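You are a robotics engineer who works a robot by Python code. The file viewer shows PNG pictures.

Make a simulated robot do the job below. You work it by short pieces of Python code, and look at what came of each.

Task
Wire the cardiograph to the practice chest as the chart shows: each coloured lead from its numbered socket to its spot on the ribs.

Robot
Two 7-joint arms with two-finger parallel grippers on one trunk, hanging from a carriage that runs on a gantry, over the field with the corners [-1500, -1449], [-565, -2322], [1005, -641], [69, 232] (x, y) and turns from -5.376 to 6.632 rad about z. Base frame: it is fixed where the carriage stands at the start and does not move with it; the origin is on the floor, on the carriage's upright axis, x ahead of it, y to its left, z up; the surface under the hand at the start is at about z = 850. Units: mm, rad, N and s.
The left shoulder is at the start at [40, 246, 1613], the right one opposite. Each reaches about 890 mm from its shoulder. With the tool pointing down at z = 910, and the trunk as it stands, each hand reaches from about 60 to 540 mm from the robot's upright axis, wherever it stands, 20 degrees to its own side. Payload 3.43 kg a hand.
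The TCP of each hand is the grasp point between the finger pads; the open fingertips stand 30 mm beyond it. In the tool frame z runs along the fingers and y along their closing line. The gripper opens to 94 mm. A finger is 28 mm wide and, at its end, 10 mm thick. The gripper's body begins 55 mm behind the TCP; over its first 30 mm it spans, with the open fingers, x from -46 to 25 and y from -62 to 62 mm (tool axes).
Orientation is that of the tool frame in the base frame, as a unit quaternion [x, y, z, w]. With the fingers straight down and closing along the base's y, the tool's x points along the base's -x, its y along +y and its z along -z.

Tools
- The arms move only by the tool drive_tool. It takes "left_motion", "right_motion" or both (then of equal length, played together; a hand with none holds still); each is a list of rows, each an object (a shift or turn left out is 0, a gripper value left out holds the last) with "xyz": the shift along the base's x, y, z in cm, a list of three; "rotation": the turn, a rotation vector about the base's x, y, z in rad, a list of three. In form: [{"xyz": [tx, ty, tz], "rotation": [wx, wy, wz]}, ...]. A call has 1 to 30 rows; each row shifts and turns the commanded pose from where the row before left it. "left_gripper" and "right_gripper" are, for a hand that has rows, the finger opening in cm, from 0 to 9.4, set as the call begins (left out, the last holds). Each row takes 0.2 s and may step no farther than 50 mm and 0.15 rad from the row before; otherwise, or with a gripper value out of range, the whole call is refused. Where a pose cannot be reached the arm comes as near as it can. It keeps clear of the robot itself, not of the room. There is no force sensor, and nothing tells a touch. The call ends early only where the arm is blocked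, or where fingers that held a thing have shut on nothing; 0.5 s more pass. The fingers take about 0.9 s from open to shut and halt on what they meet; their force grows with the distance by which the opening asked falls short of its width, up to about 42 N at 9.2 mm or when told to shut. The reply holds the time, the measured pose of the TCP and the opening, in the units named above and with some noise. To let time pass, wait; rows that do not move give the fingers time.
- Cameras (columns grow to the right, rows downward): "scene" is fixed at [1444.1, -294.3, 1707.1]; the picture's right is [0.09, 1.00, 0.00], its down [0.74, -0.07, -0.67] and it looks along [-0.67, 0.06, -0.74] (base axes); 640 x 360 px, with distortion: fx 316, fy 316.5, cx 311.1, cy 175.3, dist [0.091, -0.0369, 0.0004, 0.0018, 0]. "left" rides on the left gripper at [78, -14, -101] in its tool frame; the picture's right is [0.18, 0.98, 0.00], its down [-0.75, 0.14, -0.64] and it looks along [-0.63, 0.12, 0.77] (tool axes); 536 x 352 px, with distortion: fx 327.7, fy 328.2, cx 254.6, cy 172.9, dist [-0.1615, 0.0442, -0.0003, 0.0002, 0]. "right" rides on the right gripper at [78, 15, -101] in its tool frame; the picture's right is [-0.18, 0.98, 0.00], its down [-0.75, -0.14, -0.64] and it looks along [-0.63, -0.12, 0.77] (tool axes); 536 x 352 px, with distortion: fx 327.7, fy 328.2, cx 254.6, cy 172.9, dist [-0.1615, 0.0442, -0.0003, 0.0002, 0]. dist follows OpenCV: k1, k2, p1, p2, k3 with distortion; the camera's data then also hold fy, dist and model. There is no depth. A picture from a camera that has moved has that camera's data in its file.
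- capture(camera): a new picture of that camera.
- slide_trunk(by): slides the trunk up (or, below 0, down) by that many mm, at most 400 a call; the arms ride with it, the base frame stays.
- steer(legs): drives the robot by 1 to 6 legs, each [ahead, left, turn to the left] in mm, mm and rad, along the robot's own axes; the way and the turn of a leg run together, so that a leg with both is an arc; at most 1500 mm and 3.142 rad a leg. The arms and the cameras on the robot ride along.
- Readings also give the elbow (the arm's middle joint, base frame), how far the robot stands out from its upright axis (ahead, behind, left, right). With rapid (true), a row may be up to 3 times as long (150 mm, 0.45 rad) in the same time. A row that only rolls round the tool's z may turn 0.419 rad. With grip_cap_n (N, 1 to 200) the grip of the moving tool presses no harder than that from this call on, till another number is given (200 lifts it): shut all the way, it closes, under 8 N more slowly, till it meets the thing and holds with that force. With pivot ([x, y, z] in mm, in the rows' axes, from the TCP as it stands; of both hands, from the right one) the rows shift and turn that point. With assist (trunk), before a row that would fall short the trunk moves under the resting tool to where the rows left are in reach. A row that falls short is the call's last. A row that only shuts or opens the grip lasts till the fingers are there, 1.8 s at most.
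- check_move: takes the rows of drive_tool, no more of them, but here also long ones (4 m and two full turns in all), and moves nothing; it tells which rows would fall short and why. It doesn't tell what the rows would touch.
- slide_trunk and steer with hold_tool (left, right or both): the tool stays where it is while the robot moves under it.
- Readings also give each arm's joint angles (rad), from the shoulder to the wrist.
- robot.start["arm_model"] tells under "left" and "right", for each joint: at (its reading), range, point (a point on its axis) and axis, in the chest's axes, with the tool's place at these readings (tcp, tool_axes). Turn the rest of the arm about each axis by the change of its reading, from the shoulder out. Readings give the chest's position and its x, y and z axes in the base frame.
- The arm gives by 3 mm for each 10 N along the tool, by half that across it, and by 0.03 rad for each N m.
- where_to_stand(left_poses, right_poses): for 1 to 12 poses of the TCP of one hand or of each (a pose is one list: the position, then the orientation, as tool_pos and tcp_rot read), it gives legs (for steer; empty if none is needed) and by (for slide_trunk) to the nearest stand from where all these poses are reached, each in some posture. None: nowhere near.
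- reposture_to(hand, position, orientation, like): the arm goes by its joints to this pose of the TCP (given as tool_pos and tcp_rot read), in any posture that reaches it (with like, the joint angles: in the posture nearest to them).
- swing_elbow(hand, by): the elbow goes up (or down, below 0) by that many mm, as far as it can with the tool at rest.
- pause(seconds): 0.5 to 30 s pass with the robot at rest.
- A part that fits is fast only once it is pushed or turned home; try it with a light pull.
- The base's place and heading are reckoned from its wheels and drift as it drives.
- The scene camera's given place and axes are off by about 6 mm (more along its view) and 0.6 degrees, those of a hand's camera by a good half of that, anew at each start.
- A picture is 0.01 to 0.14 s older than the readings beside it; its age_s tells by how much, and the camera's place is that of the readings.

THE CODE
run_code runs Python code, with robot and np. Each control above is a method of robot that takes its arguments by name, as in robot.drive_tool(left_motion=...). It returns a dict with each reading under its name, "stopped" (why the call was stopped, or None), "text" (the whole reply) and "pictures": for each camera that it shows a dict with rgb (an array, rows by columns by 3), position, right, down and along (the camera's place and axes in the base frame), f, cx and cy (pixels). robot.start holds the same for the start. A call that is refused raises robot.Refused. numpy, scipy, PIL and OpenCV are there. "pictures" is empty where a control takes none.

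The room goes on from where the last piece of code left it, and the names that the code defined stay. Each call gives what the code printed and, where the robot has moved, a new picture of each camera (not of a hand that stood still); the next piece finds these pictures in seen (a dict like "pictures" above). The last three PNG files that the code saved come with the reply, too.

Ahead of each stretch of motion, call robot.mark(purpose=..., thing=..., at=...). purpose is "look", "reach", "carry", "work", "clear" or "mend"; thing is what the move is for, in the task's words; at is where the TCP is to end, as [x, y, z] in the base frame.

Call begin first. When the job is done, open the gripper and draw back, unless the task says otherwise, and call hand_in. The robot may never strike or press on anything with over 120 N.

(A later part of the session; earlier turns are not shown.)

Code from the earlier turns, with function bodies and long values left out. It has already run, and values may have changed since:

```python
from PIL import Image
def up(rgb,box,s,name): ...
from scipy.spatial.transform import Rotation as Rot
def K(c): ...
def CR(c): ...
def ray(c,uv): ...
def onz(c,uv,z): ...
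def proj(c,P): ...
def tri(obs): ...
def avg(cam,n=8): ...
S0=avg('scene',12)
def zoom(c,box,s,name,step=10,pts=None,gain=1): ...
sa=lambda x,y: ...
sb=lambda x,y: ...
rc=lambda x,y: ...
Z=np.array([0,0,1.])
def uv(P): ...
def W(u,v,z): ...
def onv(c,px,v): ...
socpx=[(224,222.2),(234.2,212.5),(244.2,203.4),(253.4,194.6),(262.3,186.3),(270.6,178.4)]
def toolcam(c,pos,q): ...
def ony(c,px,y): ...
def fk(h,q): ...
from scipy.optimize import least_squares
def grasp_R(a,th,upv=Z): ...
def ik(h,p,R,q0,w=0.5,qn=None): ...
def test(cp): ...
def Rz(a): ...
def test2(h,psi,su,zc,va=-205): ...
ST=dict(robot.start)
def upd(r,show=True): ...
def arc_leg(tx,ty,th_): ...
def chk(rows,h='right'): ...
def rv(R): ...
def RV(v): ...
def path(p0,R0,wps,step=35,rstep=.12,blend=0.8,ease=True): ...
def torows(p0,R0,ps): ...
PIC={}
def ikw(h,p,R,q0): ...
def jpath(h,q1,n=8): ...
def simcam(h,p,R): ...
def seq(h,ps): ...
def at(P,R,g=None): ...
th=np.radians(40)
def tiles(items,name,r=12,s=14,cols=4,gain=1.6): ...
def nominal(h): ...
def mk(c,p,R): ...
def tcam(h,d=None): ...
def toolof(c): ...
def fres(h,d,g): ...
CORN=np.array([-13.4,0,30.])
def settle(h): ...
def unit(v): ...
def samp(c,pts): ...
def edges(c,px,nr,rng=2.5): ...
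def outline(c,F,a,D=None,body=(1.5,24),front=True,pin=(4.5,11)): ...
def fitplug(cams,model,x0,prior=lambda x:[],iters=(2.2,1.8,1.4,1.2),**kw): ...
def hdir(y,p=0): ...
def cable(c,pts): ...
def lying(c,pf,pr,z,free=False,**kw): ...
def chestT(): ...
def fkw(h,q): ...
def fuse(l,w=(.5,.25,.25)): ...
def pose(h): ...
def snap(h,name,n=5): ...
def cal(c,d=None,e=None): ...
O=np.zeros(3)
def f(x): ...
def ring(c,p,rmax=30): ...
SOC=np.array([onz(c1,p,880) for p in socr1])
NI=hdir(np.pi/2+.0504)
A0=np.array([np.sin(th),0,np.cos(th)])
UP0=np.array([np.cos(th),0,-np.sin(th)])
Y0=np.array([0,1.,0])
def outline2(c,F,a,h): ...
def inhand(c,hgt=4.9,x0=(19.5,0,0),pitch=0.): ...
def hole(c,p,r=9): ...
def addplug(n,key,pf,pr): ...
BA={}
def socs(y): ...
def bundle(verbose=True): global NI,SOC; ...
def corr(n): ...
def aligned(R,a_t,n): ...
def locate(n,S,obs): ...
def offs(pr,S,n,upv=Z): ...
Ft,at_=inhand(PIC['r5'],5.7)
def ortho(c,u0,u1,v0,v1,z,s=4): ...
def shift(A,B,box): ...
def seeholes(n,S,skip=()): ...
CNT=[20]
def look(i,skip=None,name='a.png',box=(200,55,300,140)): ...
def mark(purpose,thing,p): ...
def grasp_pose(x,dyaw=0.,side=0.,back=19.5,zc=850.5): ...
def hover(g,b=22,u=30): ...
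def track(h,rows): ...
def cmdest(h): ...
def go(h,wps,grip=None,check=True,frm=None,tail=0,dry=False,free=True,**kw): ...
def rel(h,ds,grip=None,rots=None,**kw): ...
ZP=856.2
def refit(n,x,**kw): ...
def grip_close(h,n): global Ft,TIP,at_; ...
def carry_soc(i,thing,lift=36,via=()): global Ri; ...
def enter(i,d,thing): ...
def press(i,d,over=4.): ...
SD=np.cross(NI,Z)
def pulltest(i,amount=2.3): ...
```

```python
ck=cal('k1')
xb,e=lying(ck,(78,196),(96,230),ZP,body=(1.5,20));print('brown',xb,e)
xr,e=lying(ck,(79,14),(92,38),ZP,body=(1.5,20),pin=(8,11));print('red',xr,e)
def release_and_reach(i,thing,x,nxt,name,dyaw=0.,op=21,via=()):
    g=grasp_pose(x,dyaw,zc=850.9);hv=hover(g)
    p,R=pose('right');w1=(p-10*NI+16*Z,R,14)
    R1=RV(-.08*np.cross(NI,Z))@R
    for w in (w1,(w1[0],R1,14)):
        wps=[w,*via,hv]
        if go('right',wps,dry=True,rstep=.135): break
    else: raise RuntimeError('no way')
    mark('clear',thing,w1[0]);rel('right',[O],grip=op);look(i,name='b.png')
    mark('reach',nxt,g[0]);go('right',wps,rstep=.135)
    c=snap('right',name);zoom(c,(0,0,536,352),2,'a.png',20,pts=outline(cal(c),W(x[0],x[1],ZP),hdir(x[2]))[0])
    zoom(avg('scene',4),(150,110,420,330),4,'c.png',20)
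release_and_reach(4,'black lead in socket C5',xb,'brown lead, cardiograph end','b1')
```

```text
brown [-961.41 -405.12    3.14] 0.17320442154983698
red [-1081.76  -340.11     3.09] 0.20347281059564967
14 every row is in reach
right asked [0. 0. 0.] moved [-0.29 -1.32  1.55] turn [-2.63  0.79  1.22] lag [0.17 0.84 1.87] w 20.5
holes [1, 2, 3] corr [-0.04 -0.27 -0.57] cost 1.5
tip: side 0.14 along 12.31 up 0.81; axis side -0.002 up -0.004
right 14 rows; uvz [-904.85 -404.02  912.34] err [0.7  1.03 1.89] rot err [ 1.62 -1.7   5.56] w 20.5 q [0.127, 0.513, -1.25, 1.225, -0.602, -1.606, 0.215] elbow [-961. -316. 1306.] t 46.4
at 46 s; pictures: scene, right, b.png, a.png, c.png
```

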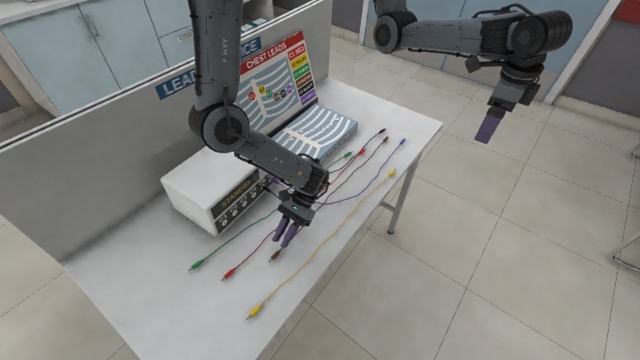

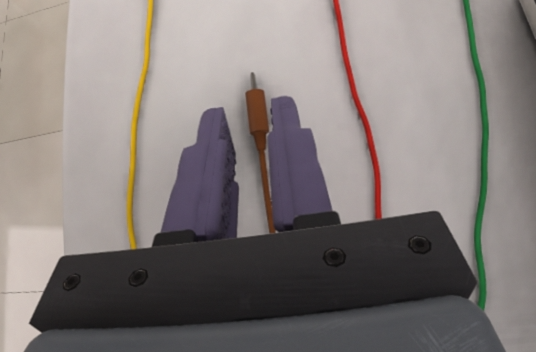

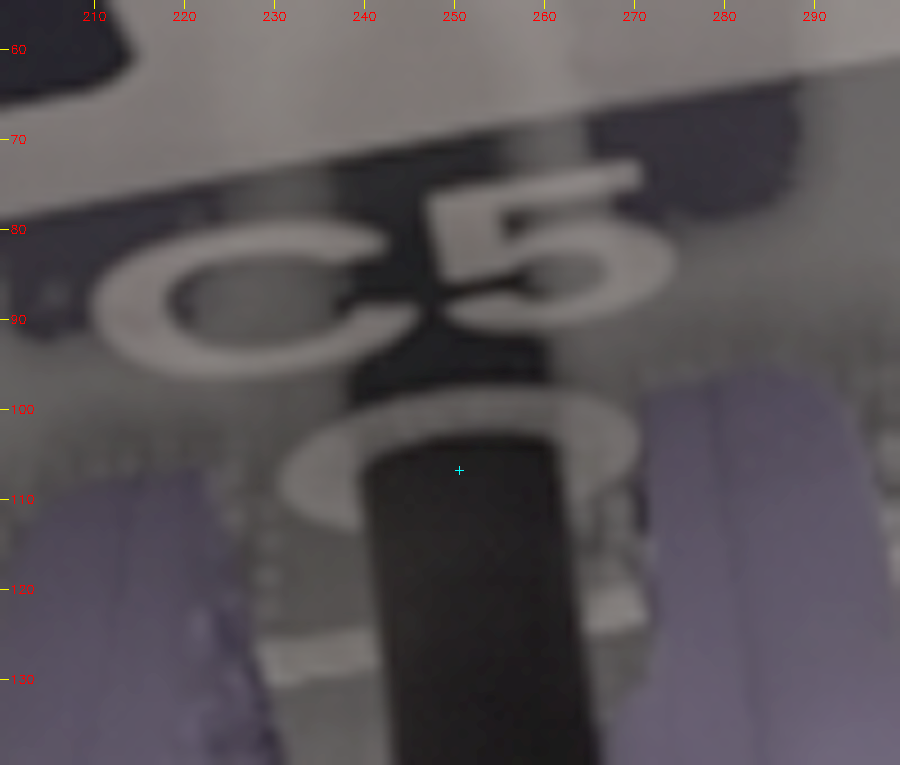

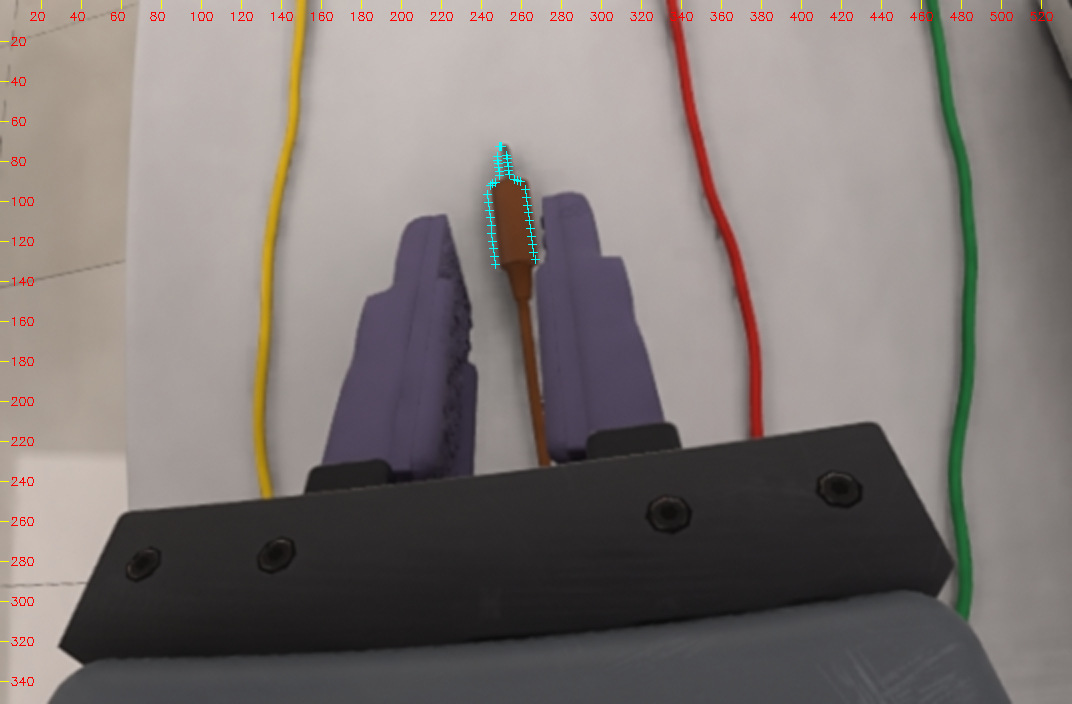

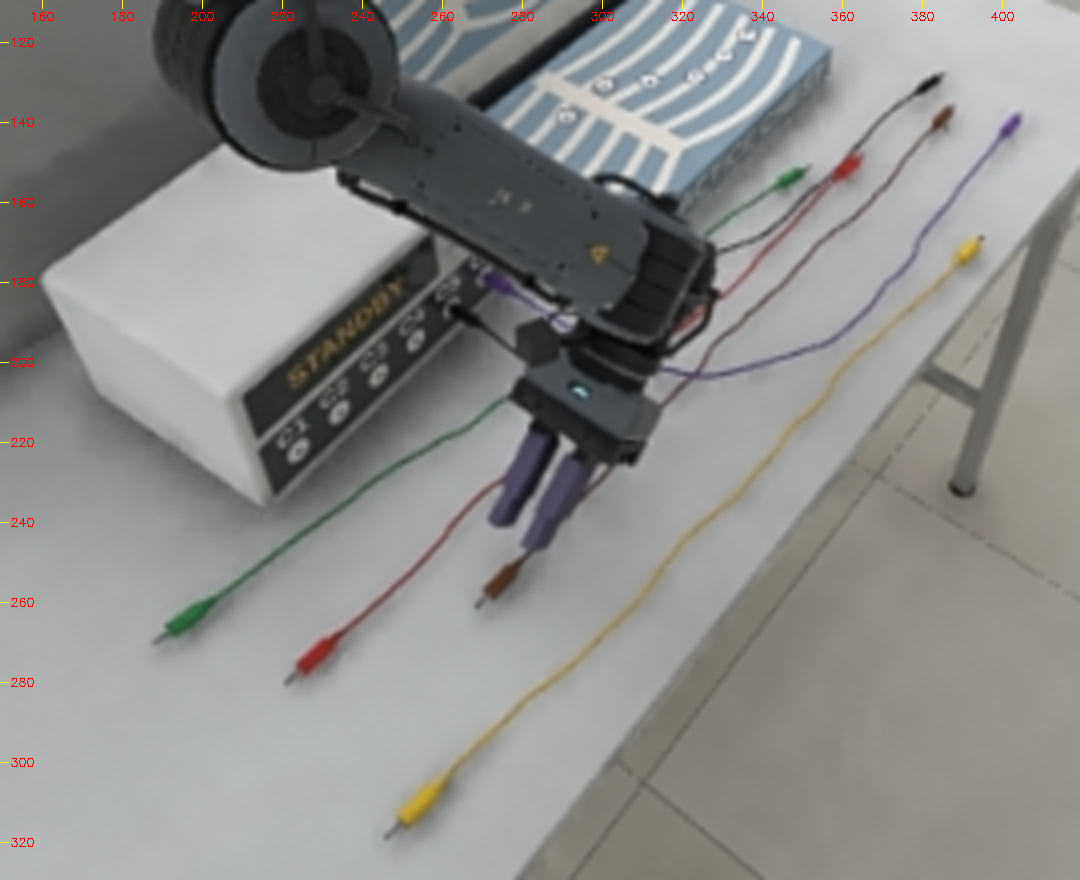

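```python
def descend(h,n,x,thing,dyaw=0.,side=0.,back=19.7,grip=None):
    x=refit(n,x);g=grasp_pose(x,dyaw,side,back=back,zc=850.8);mark('reach',thing,g[0])
    a,b=pose(h),cmdest(h);frm=((a[0]+b[0])/2,Rot.from_matrix([a[1],b[1]]).mean().as_matrix())
    go(h,[(g[0]+13*Z-3*g[1]@A0,g[1],14),(g[0],g[1],7)],free=False,frm=frm,grip=grip)
    p,R=pose(h);C=uv(p+R@CORN);print('corner',C);return C
C=descend('right','b1',xb,'brown lead, cardiograph end')
assert C[2]<852
grip_close('right','b2')
d,n=carry_soc(3,'brown lead to socket C4')
```

```text
plug [-961.82 -403.96    3.14] rms 0.13
right 5 rows; uvz [-926.49 -406.01  880.03] err [ 1.26 -2.   -0.32] rot err [ 0.09 -2.14 -3.3 ] w 20.5 q [0.187, 0.473, -1.356, 1.051, -0.536, -1.464, 0.211] elbow [-946. -330. 1305.] t 47.6
corner [-940.79 -405.94  850.45]
right asked [0. 0. 0.] moved [-0.3   0.66  0.45] turn [ 0.15 -0.37 -0.77] lag [ 1.13 -1.08  0.6 ] w 9.5
corner z 850.89
in hand [20.76  0.07 -0.02] rms 0.18 tip px [246.69  82.14]
right 17 rows; uvz [-839.24 -270.66  913.85] err [ 0.99 -0.04  0.75] rot err [-3.13  2.95  1.37] w 9.4 q [-0.4, -0.003, 0.11, 1.279, -0.321, -1.752, 0.218] elbow [-827. -157. 1288.] t 52.2
holes [0, 1, 2, 3] corr [-0.11 -0.64 -0.2 ] cost 1.6
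tip: side 0.70 along -5.80 up -0.11; axis side -0.001 up -0.003
at 52 s; pictures: scene, right, b.png, a.png
```

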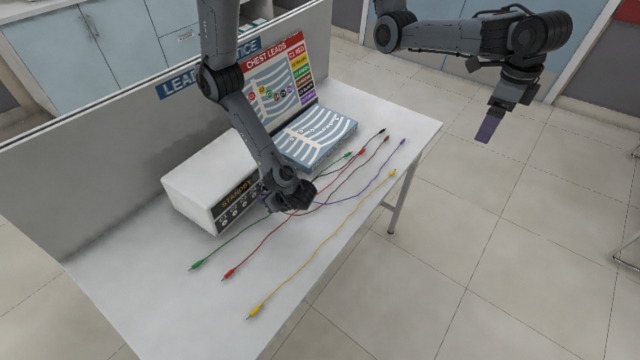

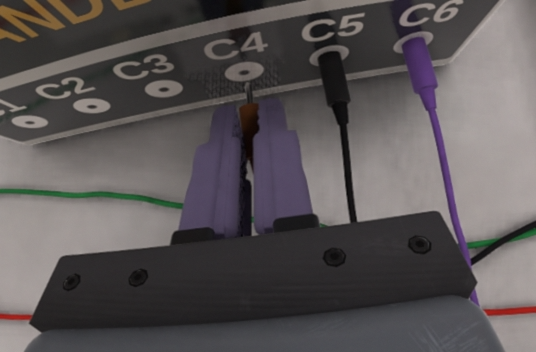

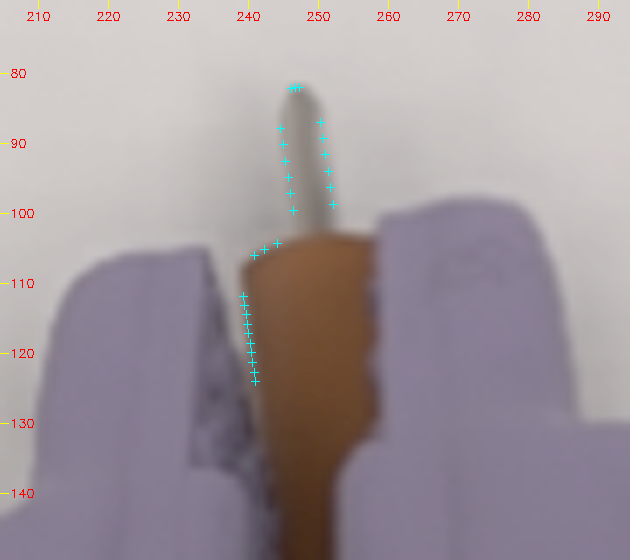

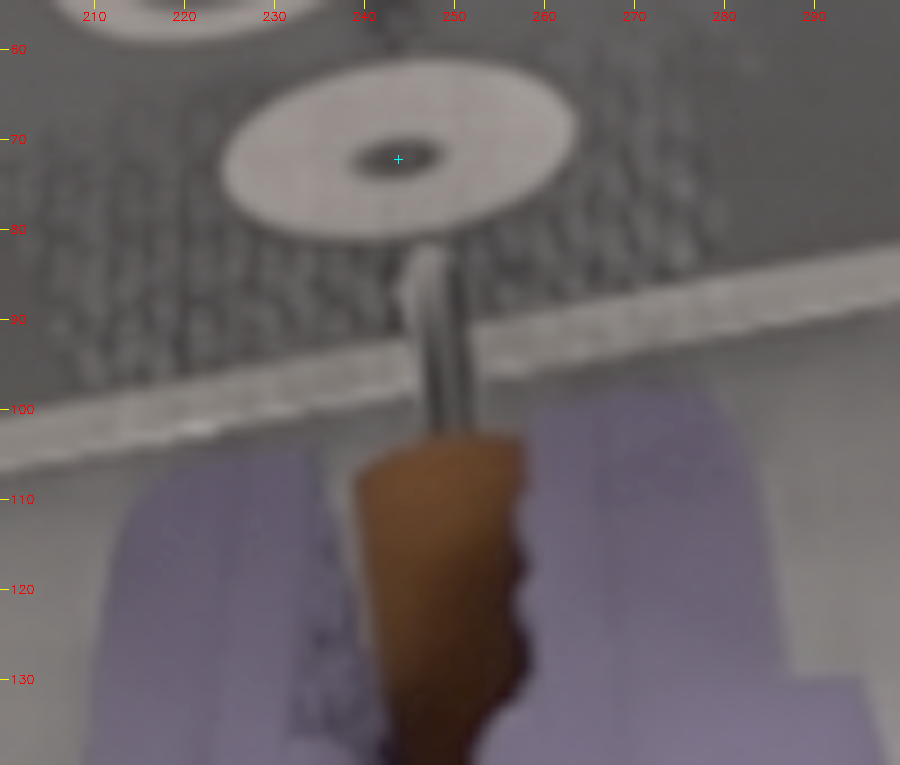

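```python
def press(i,d,over=10.):
    al=d@NI;lag=float((cmdest('right')[0]-pose('right')[0])@NI);lag=np.clip(lag,0,3)
    o=over-lag
    rel('right',[(10-al)*NI,o/2*(NI-.24*Z),o/2*(NI-.24*Z),2.5*NI,2*NI])
    return look(i)
d,n=enter(3,d+.25*SD,'brown lead into socket C4')
if d@NI>2.3: d,n=press(3,d)
```

```text
right asked [-1.44  9.74 -0.39] moved [-1.32  9.16  0.3 ] turn [ 0.32 -0.33 -0.77] lag [ 0.78 -0.61  1.19] w 9.4
holes [0, 1, 2] corr [-0.21 -0.46 -0.79] cost 2.4
tip: side -0.18 along 3.59 up -0.39; axis side -0.001 up -0.003
right asked [-1.01 20.23 -2.24] moved [-0.31  6.75 -1.66] turn [-24.4   -1.37   1.  ] lag [  1.48 -14.1    1.78] w 10.2
holes [0, 1, 2] corr [-0.31 -0.21 -0.42] cost 1.7
tip: side -0.26 along 10.00 up -2.86; axis side -0.001 up -0.027
at 54 s; pictures: scene, right, b.png, a.png
```

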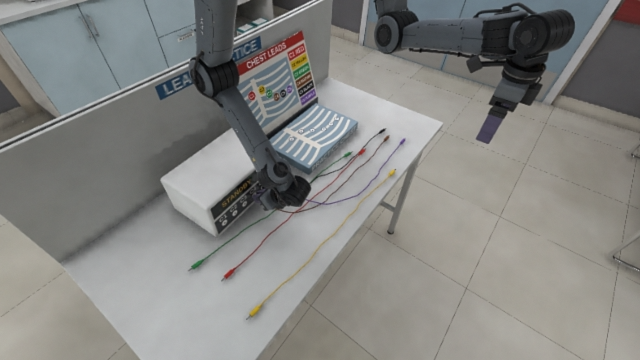

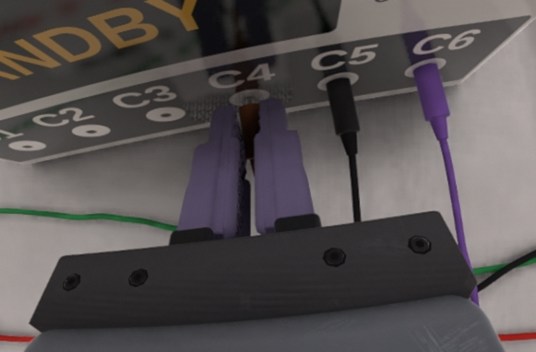

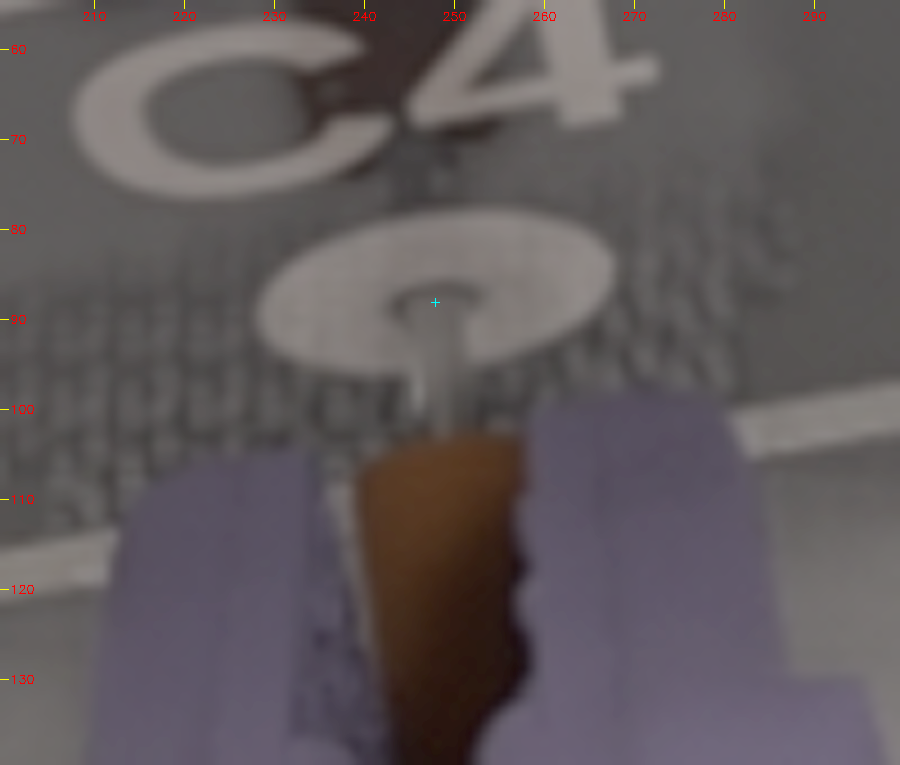

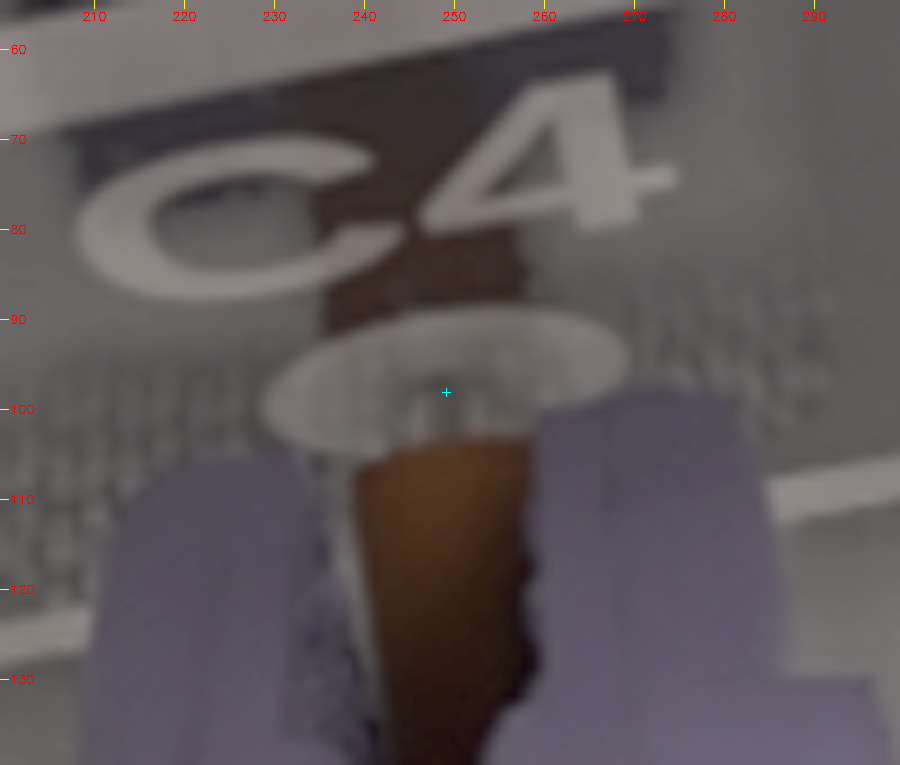

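```python
print(ST['right_joint angles'],ST['chest position'],ST['chest axes'],ST['robot x, y, heading'])
rel('right',[-7*NI+1.4*Z,-5.5*NI+.9*Z])
d,n=look(3)
print(ST['right_joint angles'],ST['chest position'],ST['chest axes'],ST['robot x, y, heading'])
```

```text
[-0.456, 0.002, 0.108, 1.316, -0.323, -1.71, 0.218] [572.3, -234.6, 1612.8] [[0.6632, 0.7485, 0.0026], [-0.7485, 0.6632, 0.0002], [-0.0016, -0.0021, 1.0]] [572.9, -234.5, 0.849]
right asked [  0.62 -12.48   2.3 ] moved [ 0.27 -0.92  0.19] turn [18.69 -0.19 -0.69] lag [ 1.12 -2.53 -0.33] w 10.2
holes [0, 1, 2] corr [-0.43  0.13 -0.5 ] cost 2.3
tip: side -0.07 along 9.89 up -1.84; axis side 0.000 up -0.009
[-0.436, 0.0, 0.11, 1.297, -0.321, -1.728, 0.215] [571.2, -235.9, 1614.0] [[0.6635, 0.7482, 0.0004], [-0.7482, 0.6635, 0.0001], [-0.0002, -0.0004, 1.0]] [572.8, -234.7, 0.847]
at 55 s; pictures: scene, a.png
```

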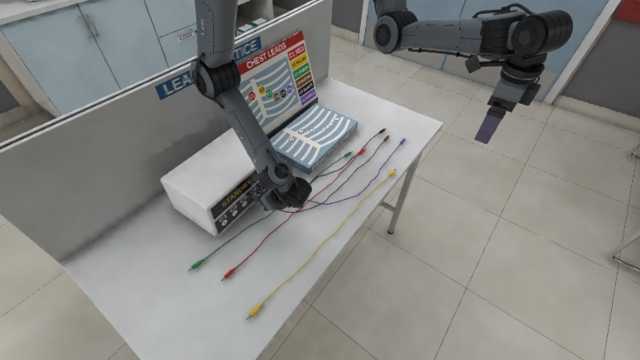

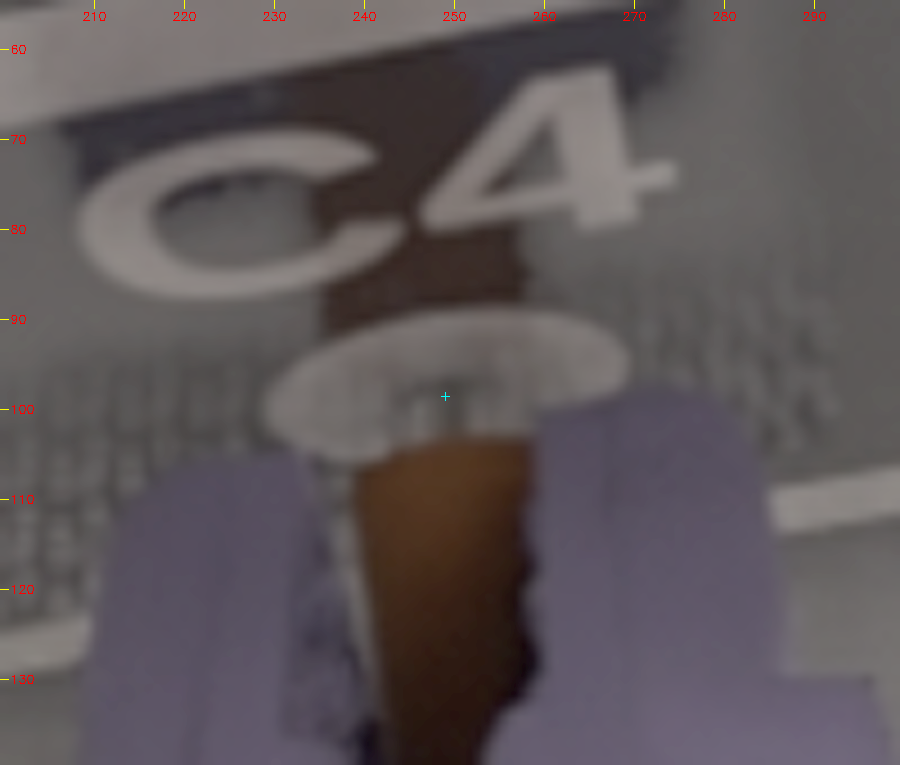

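```python
print(CNT)
ns=['b2','r%d'%(CNT[0]-3),'r%d'%(CNT[0]-2),'r%d'%(CNT[0]-1),'r%d'%CNT[0]]
ims=[]
for n_ in ns:
    zoom(PIC[n_],(232,92,268,192),8,'t.png',10,gain=2.2);ims.append(np.array(Image.open('t.png')))
Image.fromarray(np.hstack(ims)).save('a.png')
for n_ in ns:
    g=PIC[n_]['rgb'].astype(float);s_=(g[98:110,246:254,0]-g[98:110,246:254,2]).mean(1);print(n_,s_.round(), (g[152:166,245:250,0]).mean(1).round())
import os;os.remove('t.png')
```

```text
[36]
b2 [12. 11. 12. 13. 20. 33. 47. 56. 60. 59. 58. 57.] [30. 30. 29. 28. 28. 30. 35. 36. 32. 25. 22. 24. 25. 27.]
r33 [ 3.  3.  3.  6. 12. 23. 34. 40. 42. 43. 43. 42.] [16. 17. 17. 17. 20. 25. 29. 32. 42. 51. 55. 63. 72. 77.]
r34 [ 5.  5.  4.  6. 10. 20. 29. 34. 36. 36. 35. 34.] [ 9.  9. 10. 11. 13. 21. 28. 31. 41. 50. 54. 59. 65. 66.]
r35 [ 5.  6.  6.  7. 10. 16. 23. 29. 31. 31. 31. 30.] [10. 11. 11. 12. 14. 16. 26. 43. 57. 62. 62. 63. 65. 69.]
r36 [ 5.  5.  6.  7. 10. 17. 24. 30. 32. 32. 31. 31.] [11. 12. 12. 12. 13. 16. 27. 45. 58. 64. 66. 69. 71. 73.]
at 55 s; pictures: a.png
```

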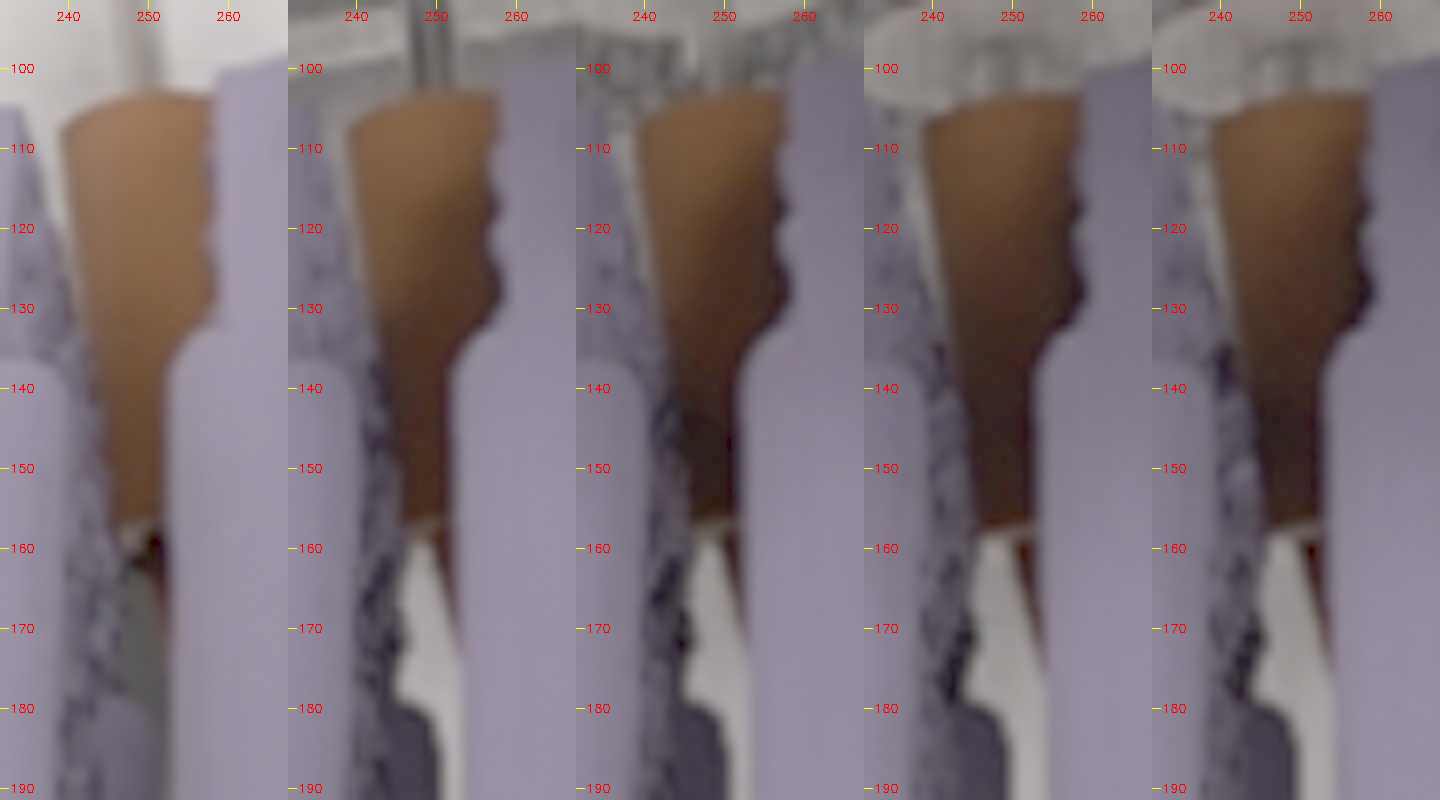

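```python
def rimfit(n,hgt=5.4,h='right',show=False):
    t=dict(tcam(h),rgb=PIC[n]['rgb']);sg=1 if h=='right' else -1
    def pts(x):
        a=unit(A0+x[2]*UP0-0.005*Y0);G=CORN+hgt*UP0+x[1]*Y0;F=G+x[0]*a;e=unit(UP0-a*(UP0@a));s_=-Y0*sg
        an=np.linspace(-.55,1.15,18);P=[F+5.88*(np.cos(k)*e+np.sin(k)*s_) for k in an];N=[-np.sin(k)*e+np.cos(k)*s_ for k in an]
        for k in np.linspace(1.5,6,6): P.append(F-k*a+5.88*(.1*e+.995*s_));N.append(a)
        P=np.array(P);p=proj(t,P);tn=proj(t,P+.1*np.array(N))-p;tn/=np.linalg.norm(tn,axis=1)[:,None];return p,np.stack([tn[:,1],-tn[:,0]],1)
    x=np.array([(Ft-CORN)@A0,.1,0.])
    for rng in(2,1.5,1.3):
        p,nr=pts(x);q,g=edges(t,p,nr,rng);w=np.clip(g/25,0,1)
        s=least_squares(lambda x:((pts(x)[0]-q)*nr).sum(1)*w/.15,x,loss='soft_l1');x=s.x
    print(n,'fwd %.2f y %.2f pitch %.3f rms %.2f'%(*x,np.sqrt(np.mean(s.fun**2))*.15));return x
for n_ in ns: rimfit(n_)
```

```text
b2 fwd 20.62 y 0.22 pitch 0.011 rms 0.07
r33 fwd 20.61 y 0.21 pitch 0.012 rms 0.13
r34 fwd 20.58 y 0.18 pitch 0.021 rms 0.11
r35 fwd 20.36 y 0.27 pitch 0.133 rms 0.09
r36 fwd 20.44 y 0.49 pitch 0.219 rms 0.16
at 55 s; pictures: none, as the robot has not moved
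```

```python
p,R=pose('right');piv=SOC[3]+4*NI;w=-.066*SD
dp=piv+RV(w)@(p-piv)-p
rel('right',[dp/2-.5*NI,dp/2],rots=[w/2,w/2])
G=Ft-16*at_;at_=unit(at_+.075*UP0);Ft=G+15.8*at_;TIP=Ft+14*at_
d,n=look(3,name='b.png')
def push(L,n=2,kz=.05,kp=.0018,free=0.):
    ds=([free*NI] if free>.3 else [])+[L/n*(NI+kz*Z)]*n;ro=([O] if free>.3 else [])+[L/n*kp*SD]*n
    rel('right',ds,rots=ro)
push(6.)
d,n=look(3)
```

```text
right asked [-0.06  1.14  2.79] moved [-0.36  1.62  3.18] turn [-58.03  -2.63  -2.82] lag [ 0.82 -2.05  0.05] w 10.2
holes [0, 1, 2] corr [-0.27 -0.17 -0.79] cost 2.7
tip: side -0.08 along 9.55 up 0.49; axis side 0.003 up 0.008
right asked [-0.3   5.99  0.3 ] moved [-0.68 -0.2  -0.13] turn [-8.68 -2.33 -0.77] lag [ 0.44 -8.24 -0.38] w 10.2
holes [0, 1, 2] corr [ 0.13  0.4  -0.3 ] cost 1.6
tip: side -0.25 along 9.71 up 0.46; axis side 0.004 up -0.000
at 57 s; pictures: scene, right, b.png, a.png
```

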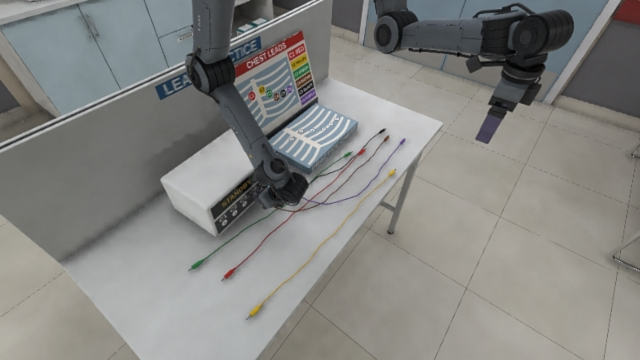

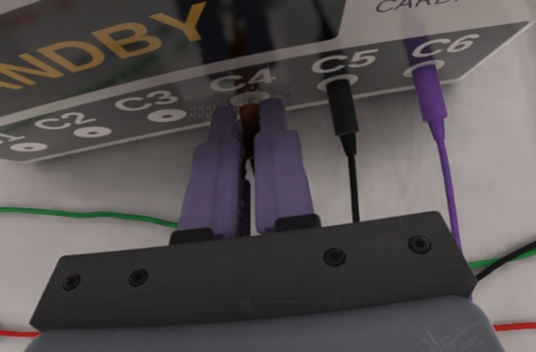

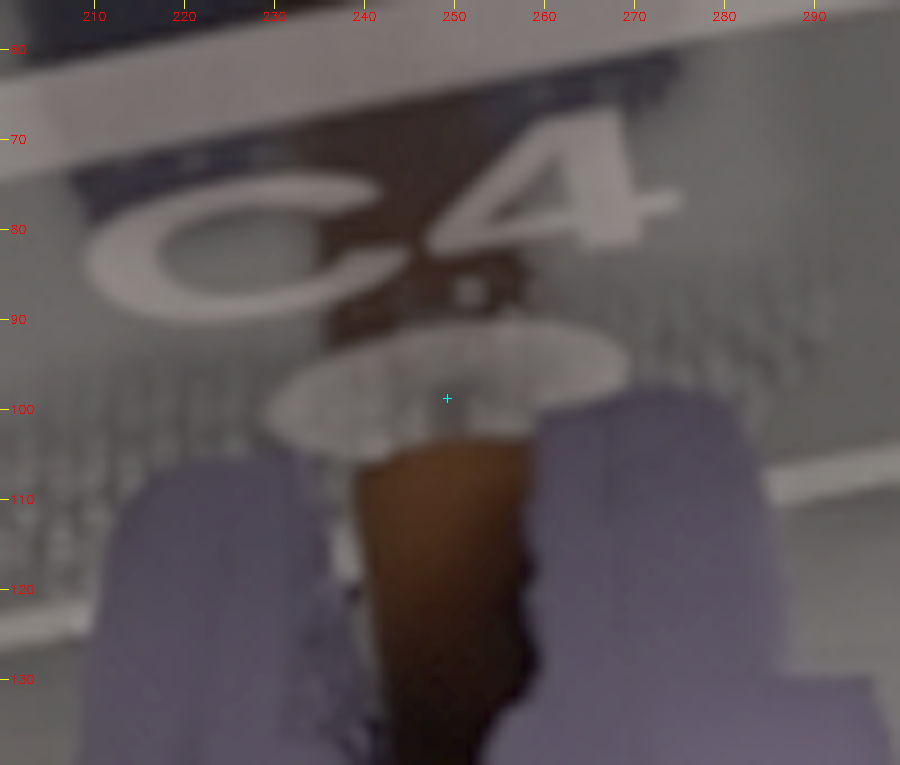

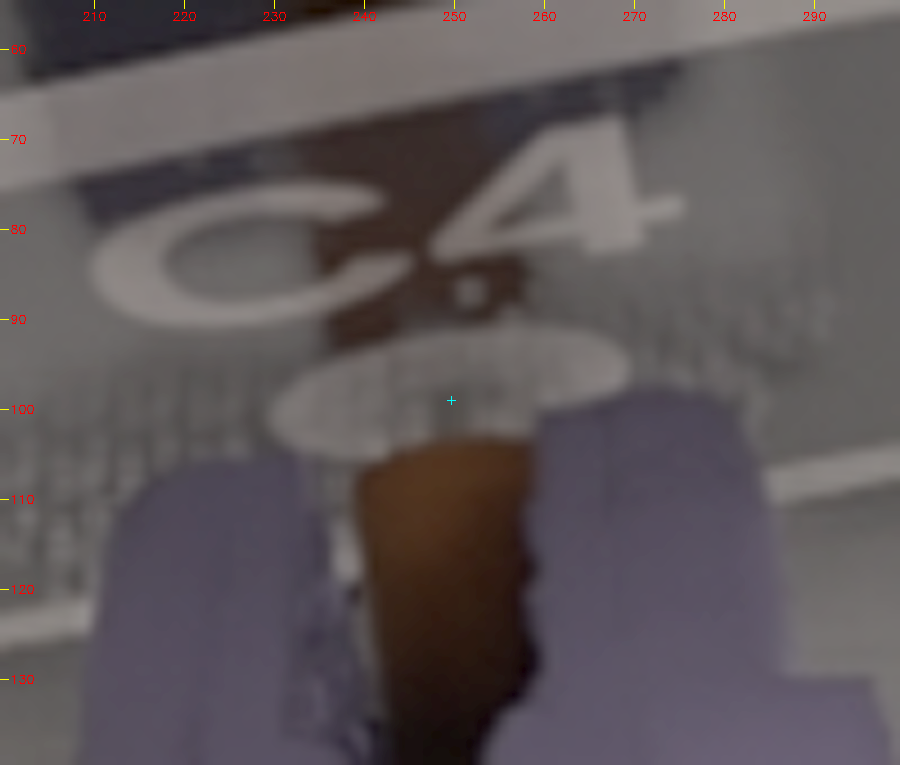

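```python
push(4.,kz=0,kp=.0015)
d,n=look(3);rimfit(n)
```

```text
right asked [-0.2  4.   0. ] moved [-0.68  3.86  0.62] turn [-0.36  2.69 -0.59] lag [-0.05 -8.37  0.24] w 10.2
holes [0, 1, 2] corr [ 0.82 -0.39 -0.33] cost 2.2
tip: side -0.17 along 12.77 up 1.02; axis side 0.004 up -0.001
r39 fwd 20.35 y 0.26 pitch 0.088 rms 0.07
at 58 s; pictures: scene, a.png
```

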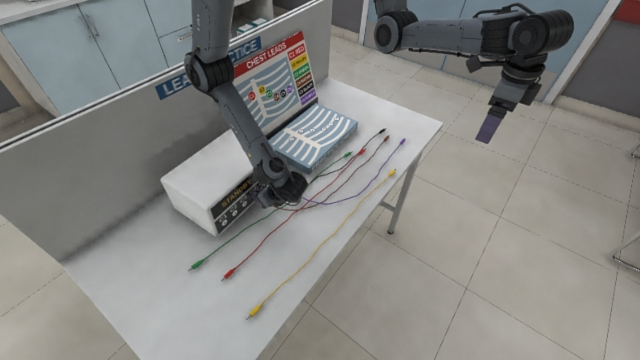

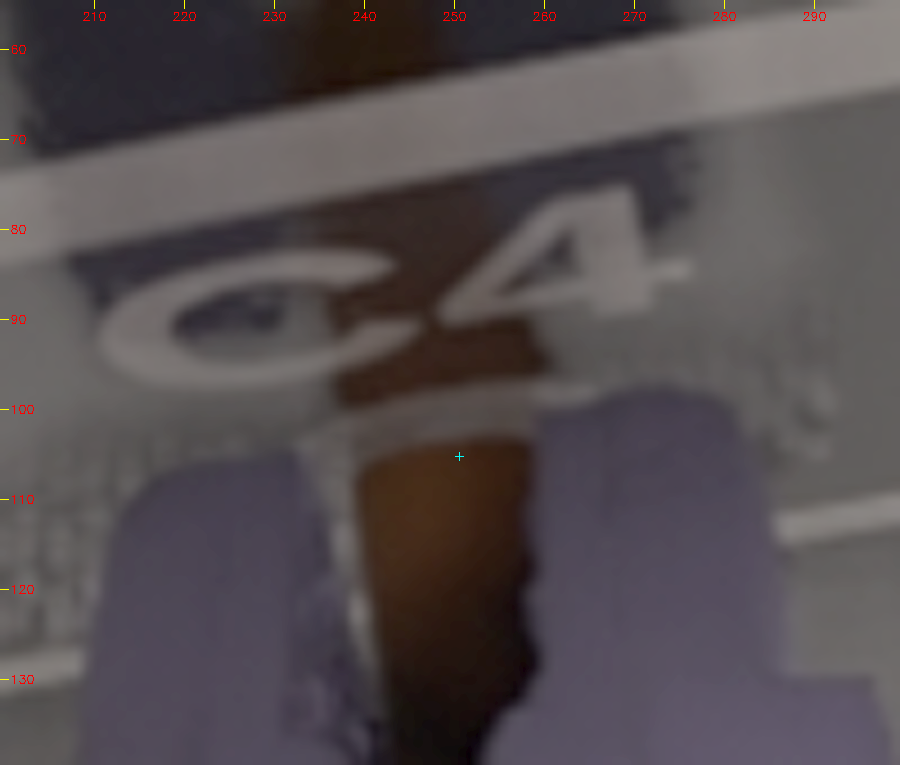

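```python
push(3.6,n=1,kz=-.1,kp=.0005)
d,n=look(3,name='b.png');rimfit(n)
def pulltest(i,amount=2.3):
    p,R=pose('right');pc,Rc=cmdest('right');lag=p-pc;w=rv(R@Rc.T)
    dv=lag-(amount+.8)*NI-.3*Z
    rel('right',[dv*.6,dv*.4],rots=[w*.6,w*.4]);return look(i)
if d@NI>13.7: d,n=pulltest(3)
```

```text
right asked [-0.18  3.6  -0.36] moved [ 0.5   1.03 -0.37] turn [-1.07 -2.16 -0.95] lag [  0.63 -10.94   0.24] w 10.2
holes [0, 1, 2] corr [ 0.16 -0.04 -0.06] cost 0.3
tip: side -0.16 along 14.13 up 0.88; axis side 0.005 up -0.002
r40 fwd 20.31 y 0.27 pitch 0.076 rms 0.09
right asked [  0.79 -14.04  -0.06] moved [-0.08  0.    0.7 ] turn [ 9.5  -1.31 -1.91] lag [-0.24  3.1   1.  ] w 10.2
holes [0, 1, 2] corr [ 0.25 -0.41 -0.82] cost 2.4
tip: side -0.03 along 14.00 up 1.24; axis side 0.007 up 0.007
at 59 s; pictures: scene, b.png, a.png
```

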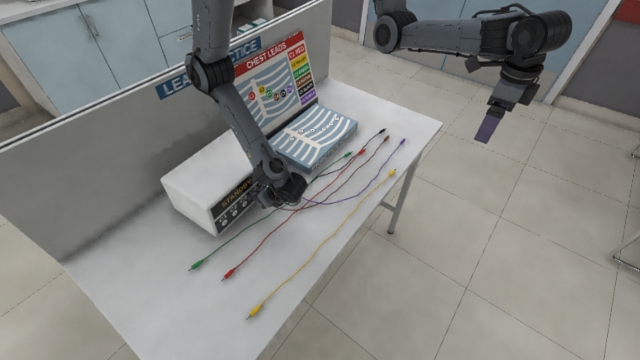

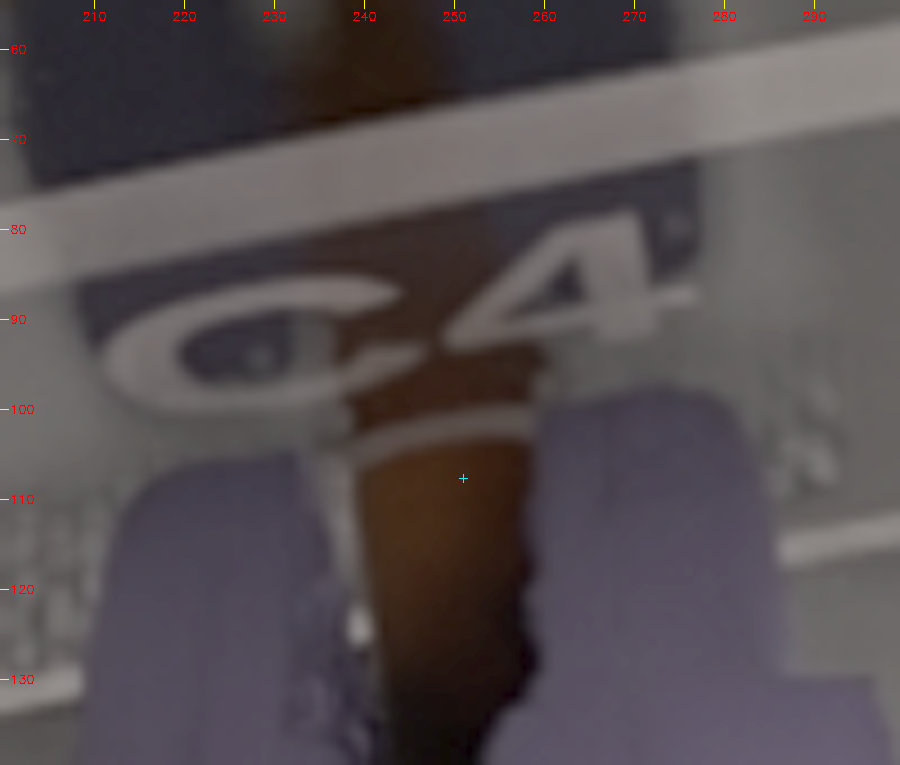

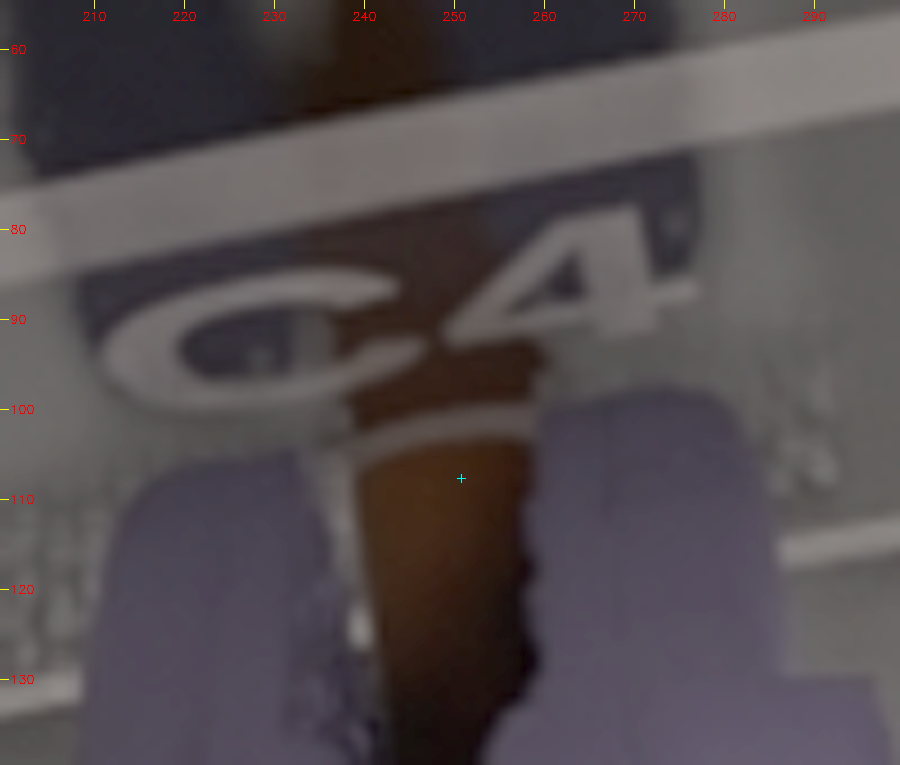

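```python
def colormask(c,col):
    g=c['rgb'].astype(float);r,gr,b=g[...,0],g[...,1],g[...,2]
    return dict(g=gr-(r+b)/2,r=r-(gr+b)/2,y=(r+gr)/2-b,p=(r+b)/2-gr,b=r-b,k=150-g.mean(2))[col]
def splug(c,cen,yaw):
    "plug in the scene picture: fit of the outline"
    P=uv(onz(c,cen,ZP));m=lambda x:(W(x[0],x[1],ZP),hdir(x[2]));best=None
    for du in np.arange(-6,6.1,1.5):
      for dv in np.arange(-3,3.1,1.5):
        for dy in np.arange(-.3,.31,.1):
            y=np.r_[P[:2]+13*np.array([np.cos(yaw+dy),np.sin(yaw+dy)])+[du,dv],yaw+dy];p,nr=outline(c,*m(y));sc=np.linalg.norm(samp(c,p+.7*nr)-samp(c,p-.7*nr),axis=1).sum()
            if best is None or sc>best[0]: best=(sc,y)
    return fitplug([c],m,best[1],iters=(1.2,1,1))[0]
known={'p':(sb(728,760),np.r_[uv(BA['P']['p'])[:2]]),'b':(sb(625,727),xb[:2]),'k':(sb(500,603),np.array([-946.3,-282])),'r':(sb(393,820),xr[:2])}
SP=[(SOC[i],np.array(socpx[i])) for i in range(6)]
for k,(cen,xy) in known.items():
    y=splug(S0,cen,np.pi-.1);SP.append((W(*xy,ZP),proj(S0,W(y[0],y[1],ZP))[0]));print(k,y,xy)
def scam(c,e): return mk(c,np.array(S0['position'])+e[:3],RV(e[3:])@CR(S0))
s=least_squares(lambda e:np.r_[np.concatenate([(proj(scam(S0,e),P)[0]-p)/.4 for P,p in SP]),e[:3]/7,e[3:]/.012],np.zeros(6),x_scale='jac');SE=s.x;print(SE[:3],SE[3:]*1e3,s.fun*.4)
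S2=scam(avg('scene',8),SE)
xg=splug(S2,sb(230,775),np.pi-.1);xy_=splug(S2,sb(524,1008),np.pi-.1);print('green',xg,'yellow',xy_)
print('corner',uv(onz(S2,(216,236.5),850.2)))
zoom(S2,(170,200,290,330),8,'a.png',10,pts=np.vstack([outline(S2,W(x[0],x[1],ZP),hdir(x[2]))[0][::2] for x in(xg,xy_)]))
```

```text
p [-957.58 -464.26    3.08] [-942.13 -465.26]
b [-977.02 -403.04    3.09] [-961.41 -405.12]
k [-960.65 -281.54    2.97] [-946.3 -282. ]
r [-1095.77  -338.33     3.04] [-1081.76  -340.11]
[-9.6   4.12 -0.72] [10.86  1.17  6.  ] [-0.3   0.13 -0.07  0.16 -0.19  0.1  -0.02  0.19 -0.01  0.21  0.18  0.22  0.16 -0.11  0.5  -0.15 -0.05 -0.44 -0.19 -0.26 -0.55  0.24 -0.04  0.36  0.04  0.2 ]
green [-1118.52  -247.29     2.95] yellow [-1110.    -469.55     3.06]
corner [-1010.28  -218.58   850.2 ]
at 59 s; pictures: a.png
```

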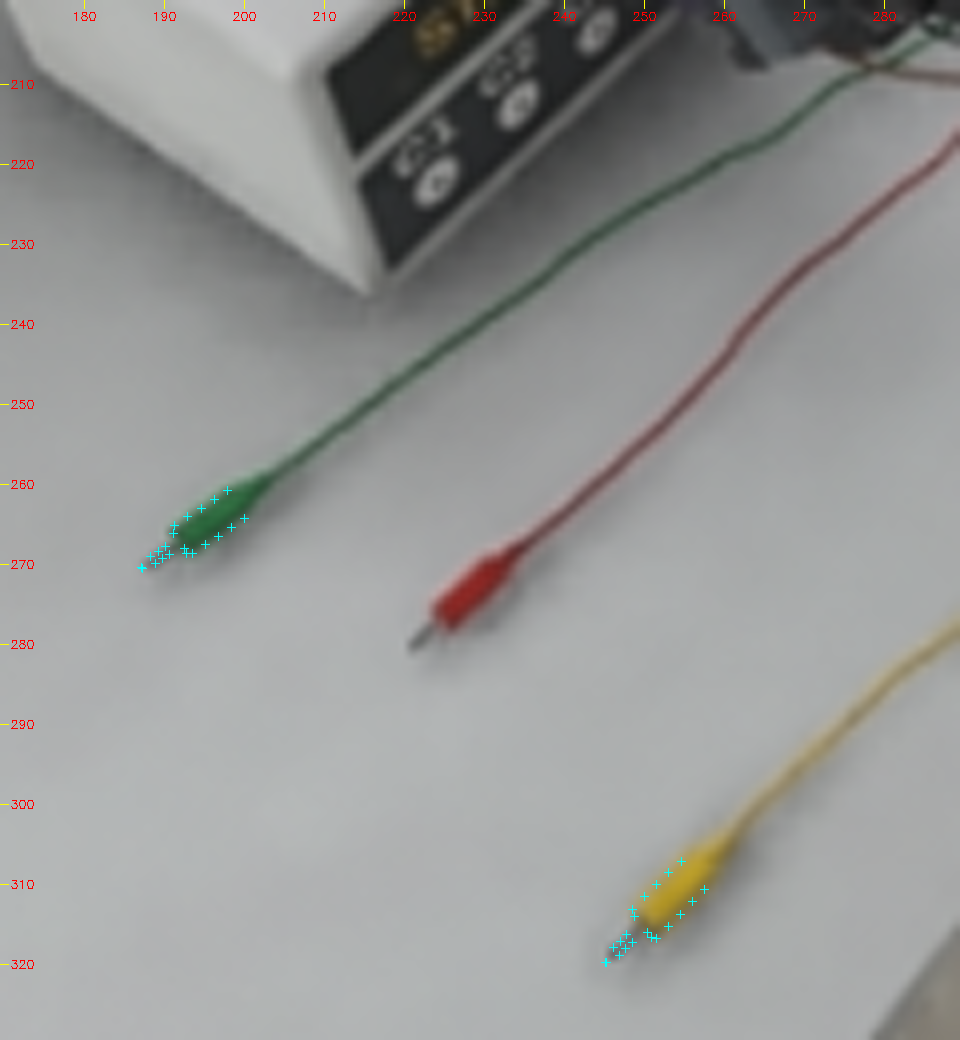

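```python
t=tcam('right')
def onx(c,px,x):
    o,d=ray(c,px); return o+d*(x-o[0])/d[0]
print([onx(t,p,25) for p in[(61,255),(439,211),(30,322),(477,282),(22,351),(505,351)]])
xg[2]=2.98
Rm=grasp_R(hdir(2.1),th)
release_and_reach(3,'brown lead in socket C4',xg,'green lead, cardiograph end','g1',dyaw=-.3,op=26,via=[(W(-940,-305,935),Rm)])
```

```text
[array([ 25.  , -45.55, -56.34]), array([ 25.  ,  46.63, -56.92]), array([ 25.  , -45.34, -74.75]), array([ 25.  ,  46.55, -74.94]), array([ 25.  , -43.87, -81.19]), array([ 25.  ,  45.28, -87.38])]
11 every row is in reach
right asked [0. 0. 0.] moved [-0.96 -2.7   0.02] turn [-12.14   1.43  -0.25] lag [-1.2   0.4   1.01] w 26.3
holes [0, 1, 2] corr [ 0.74 -0.66 -0.63] cost 3.4
tip: side -0.71 along 10.77 up 0.88; axis side 0.006 up -0.005
right 11 rows; uvz [-1064.69  -265.76   912.35] err [2.02 0.87 1.91] rot err [ 1.85 -2.28 -1.45] w 26.3 q [-0.325, 0.728, -0.737, 1.286, -0.424, -1.386, 0.143] elbow [-1035.  -205.  1352.] t 62.1
at 62 s; pictures: scene, right, b.png, a.png, c.png
```

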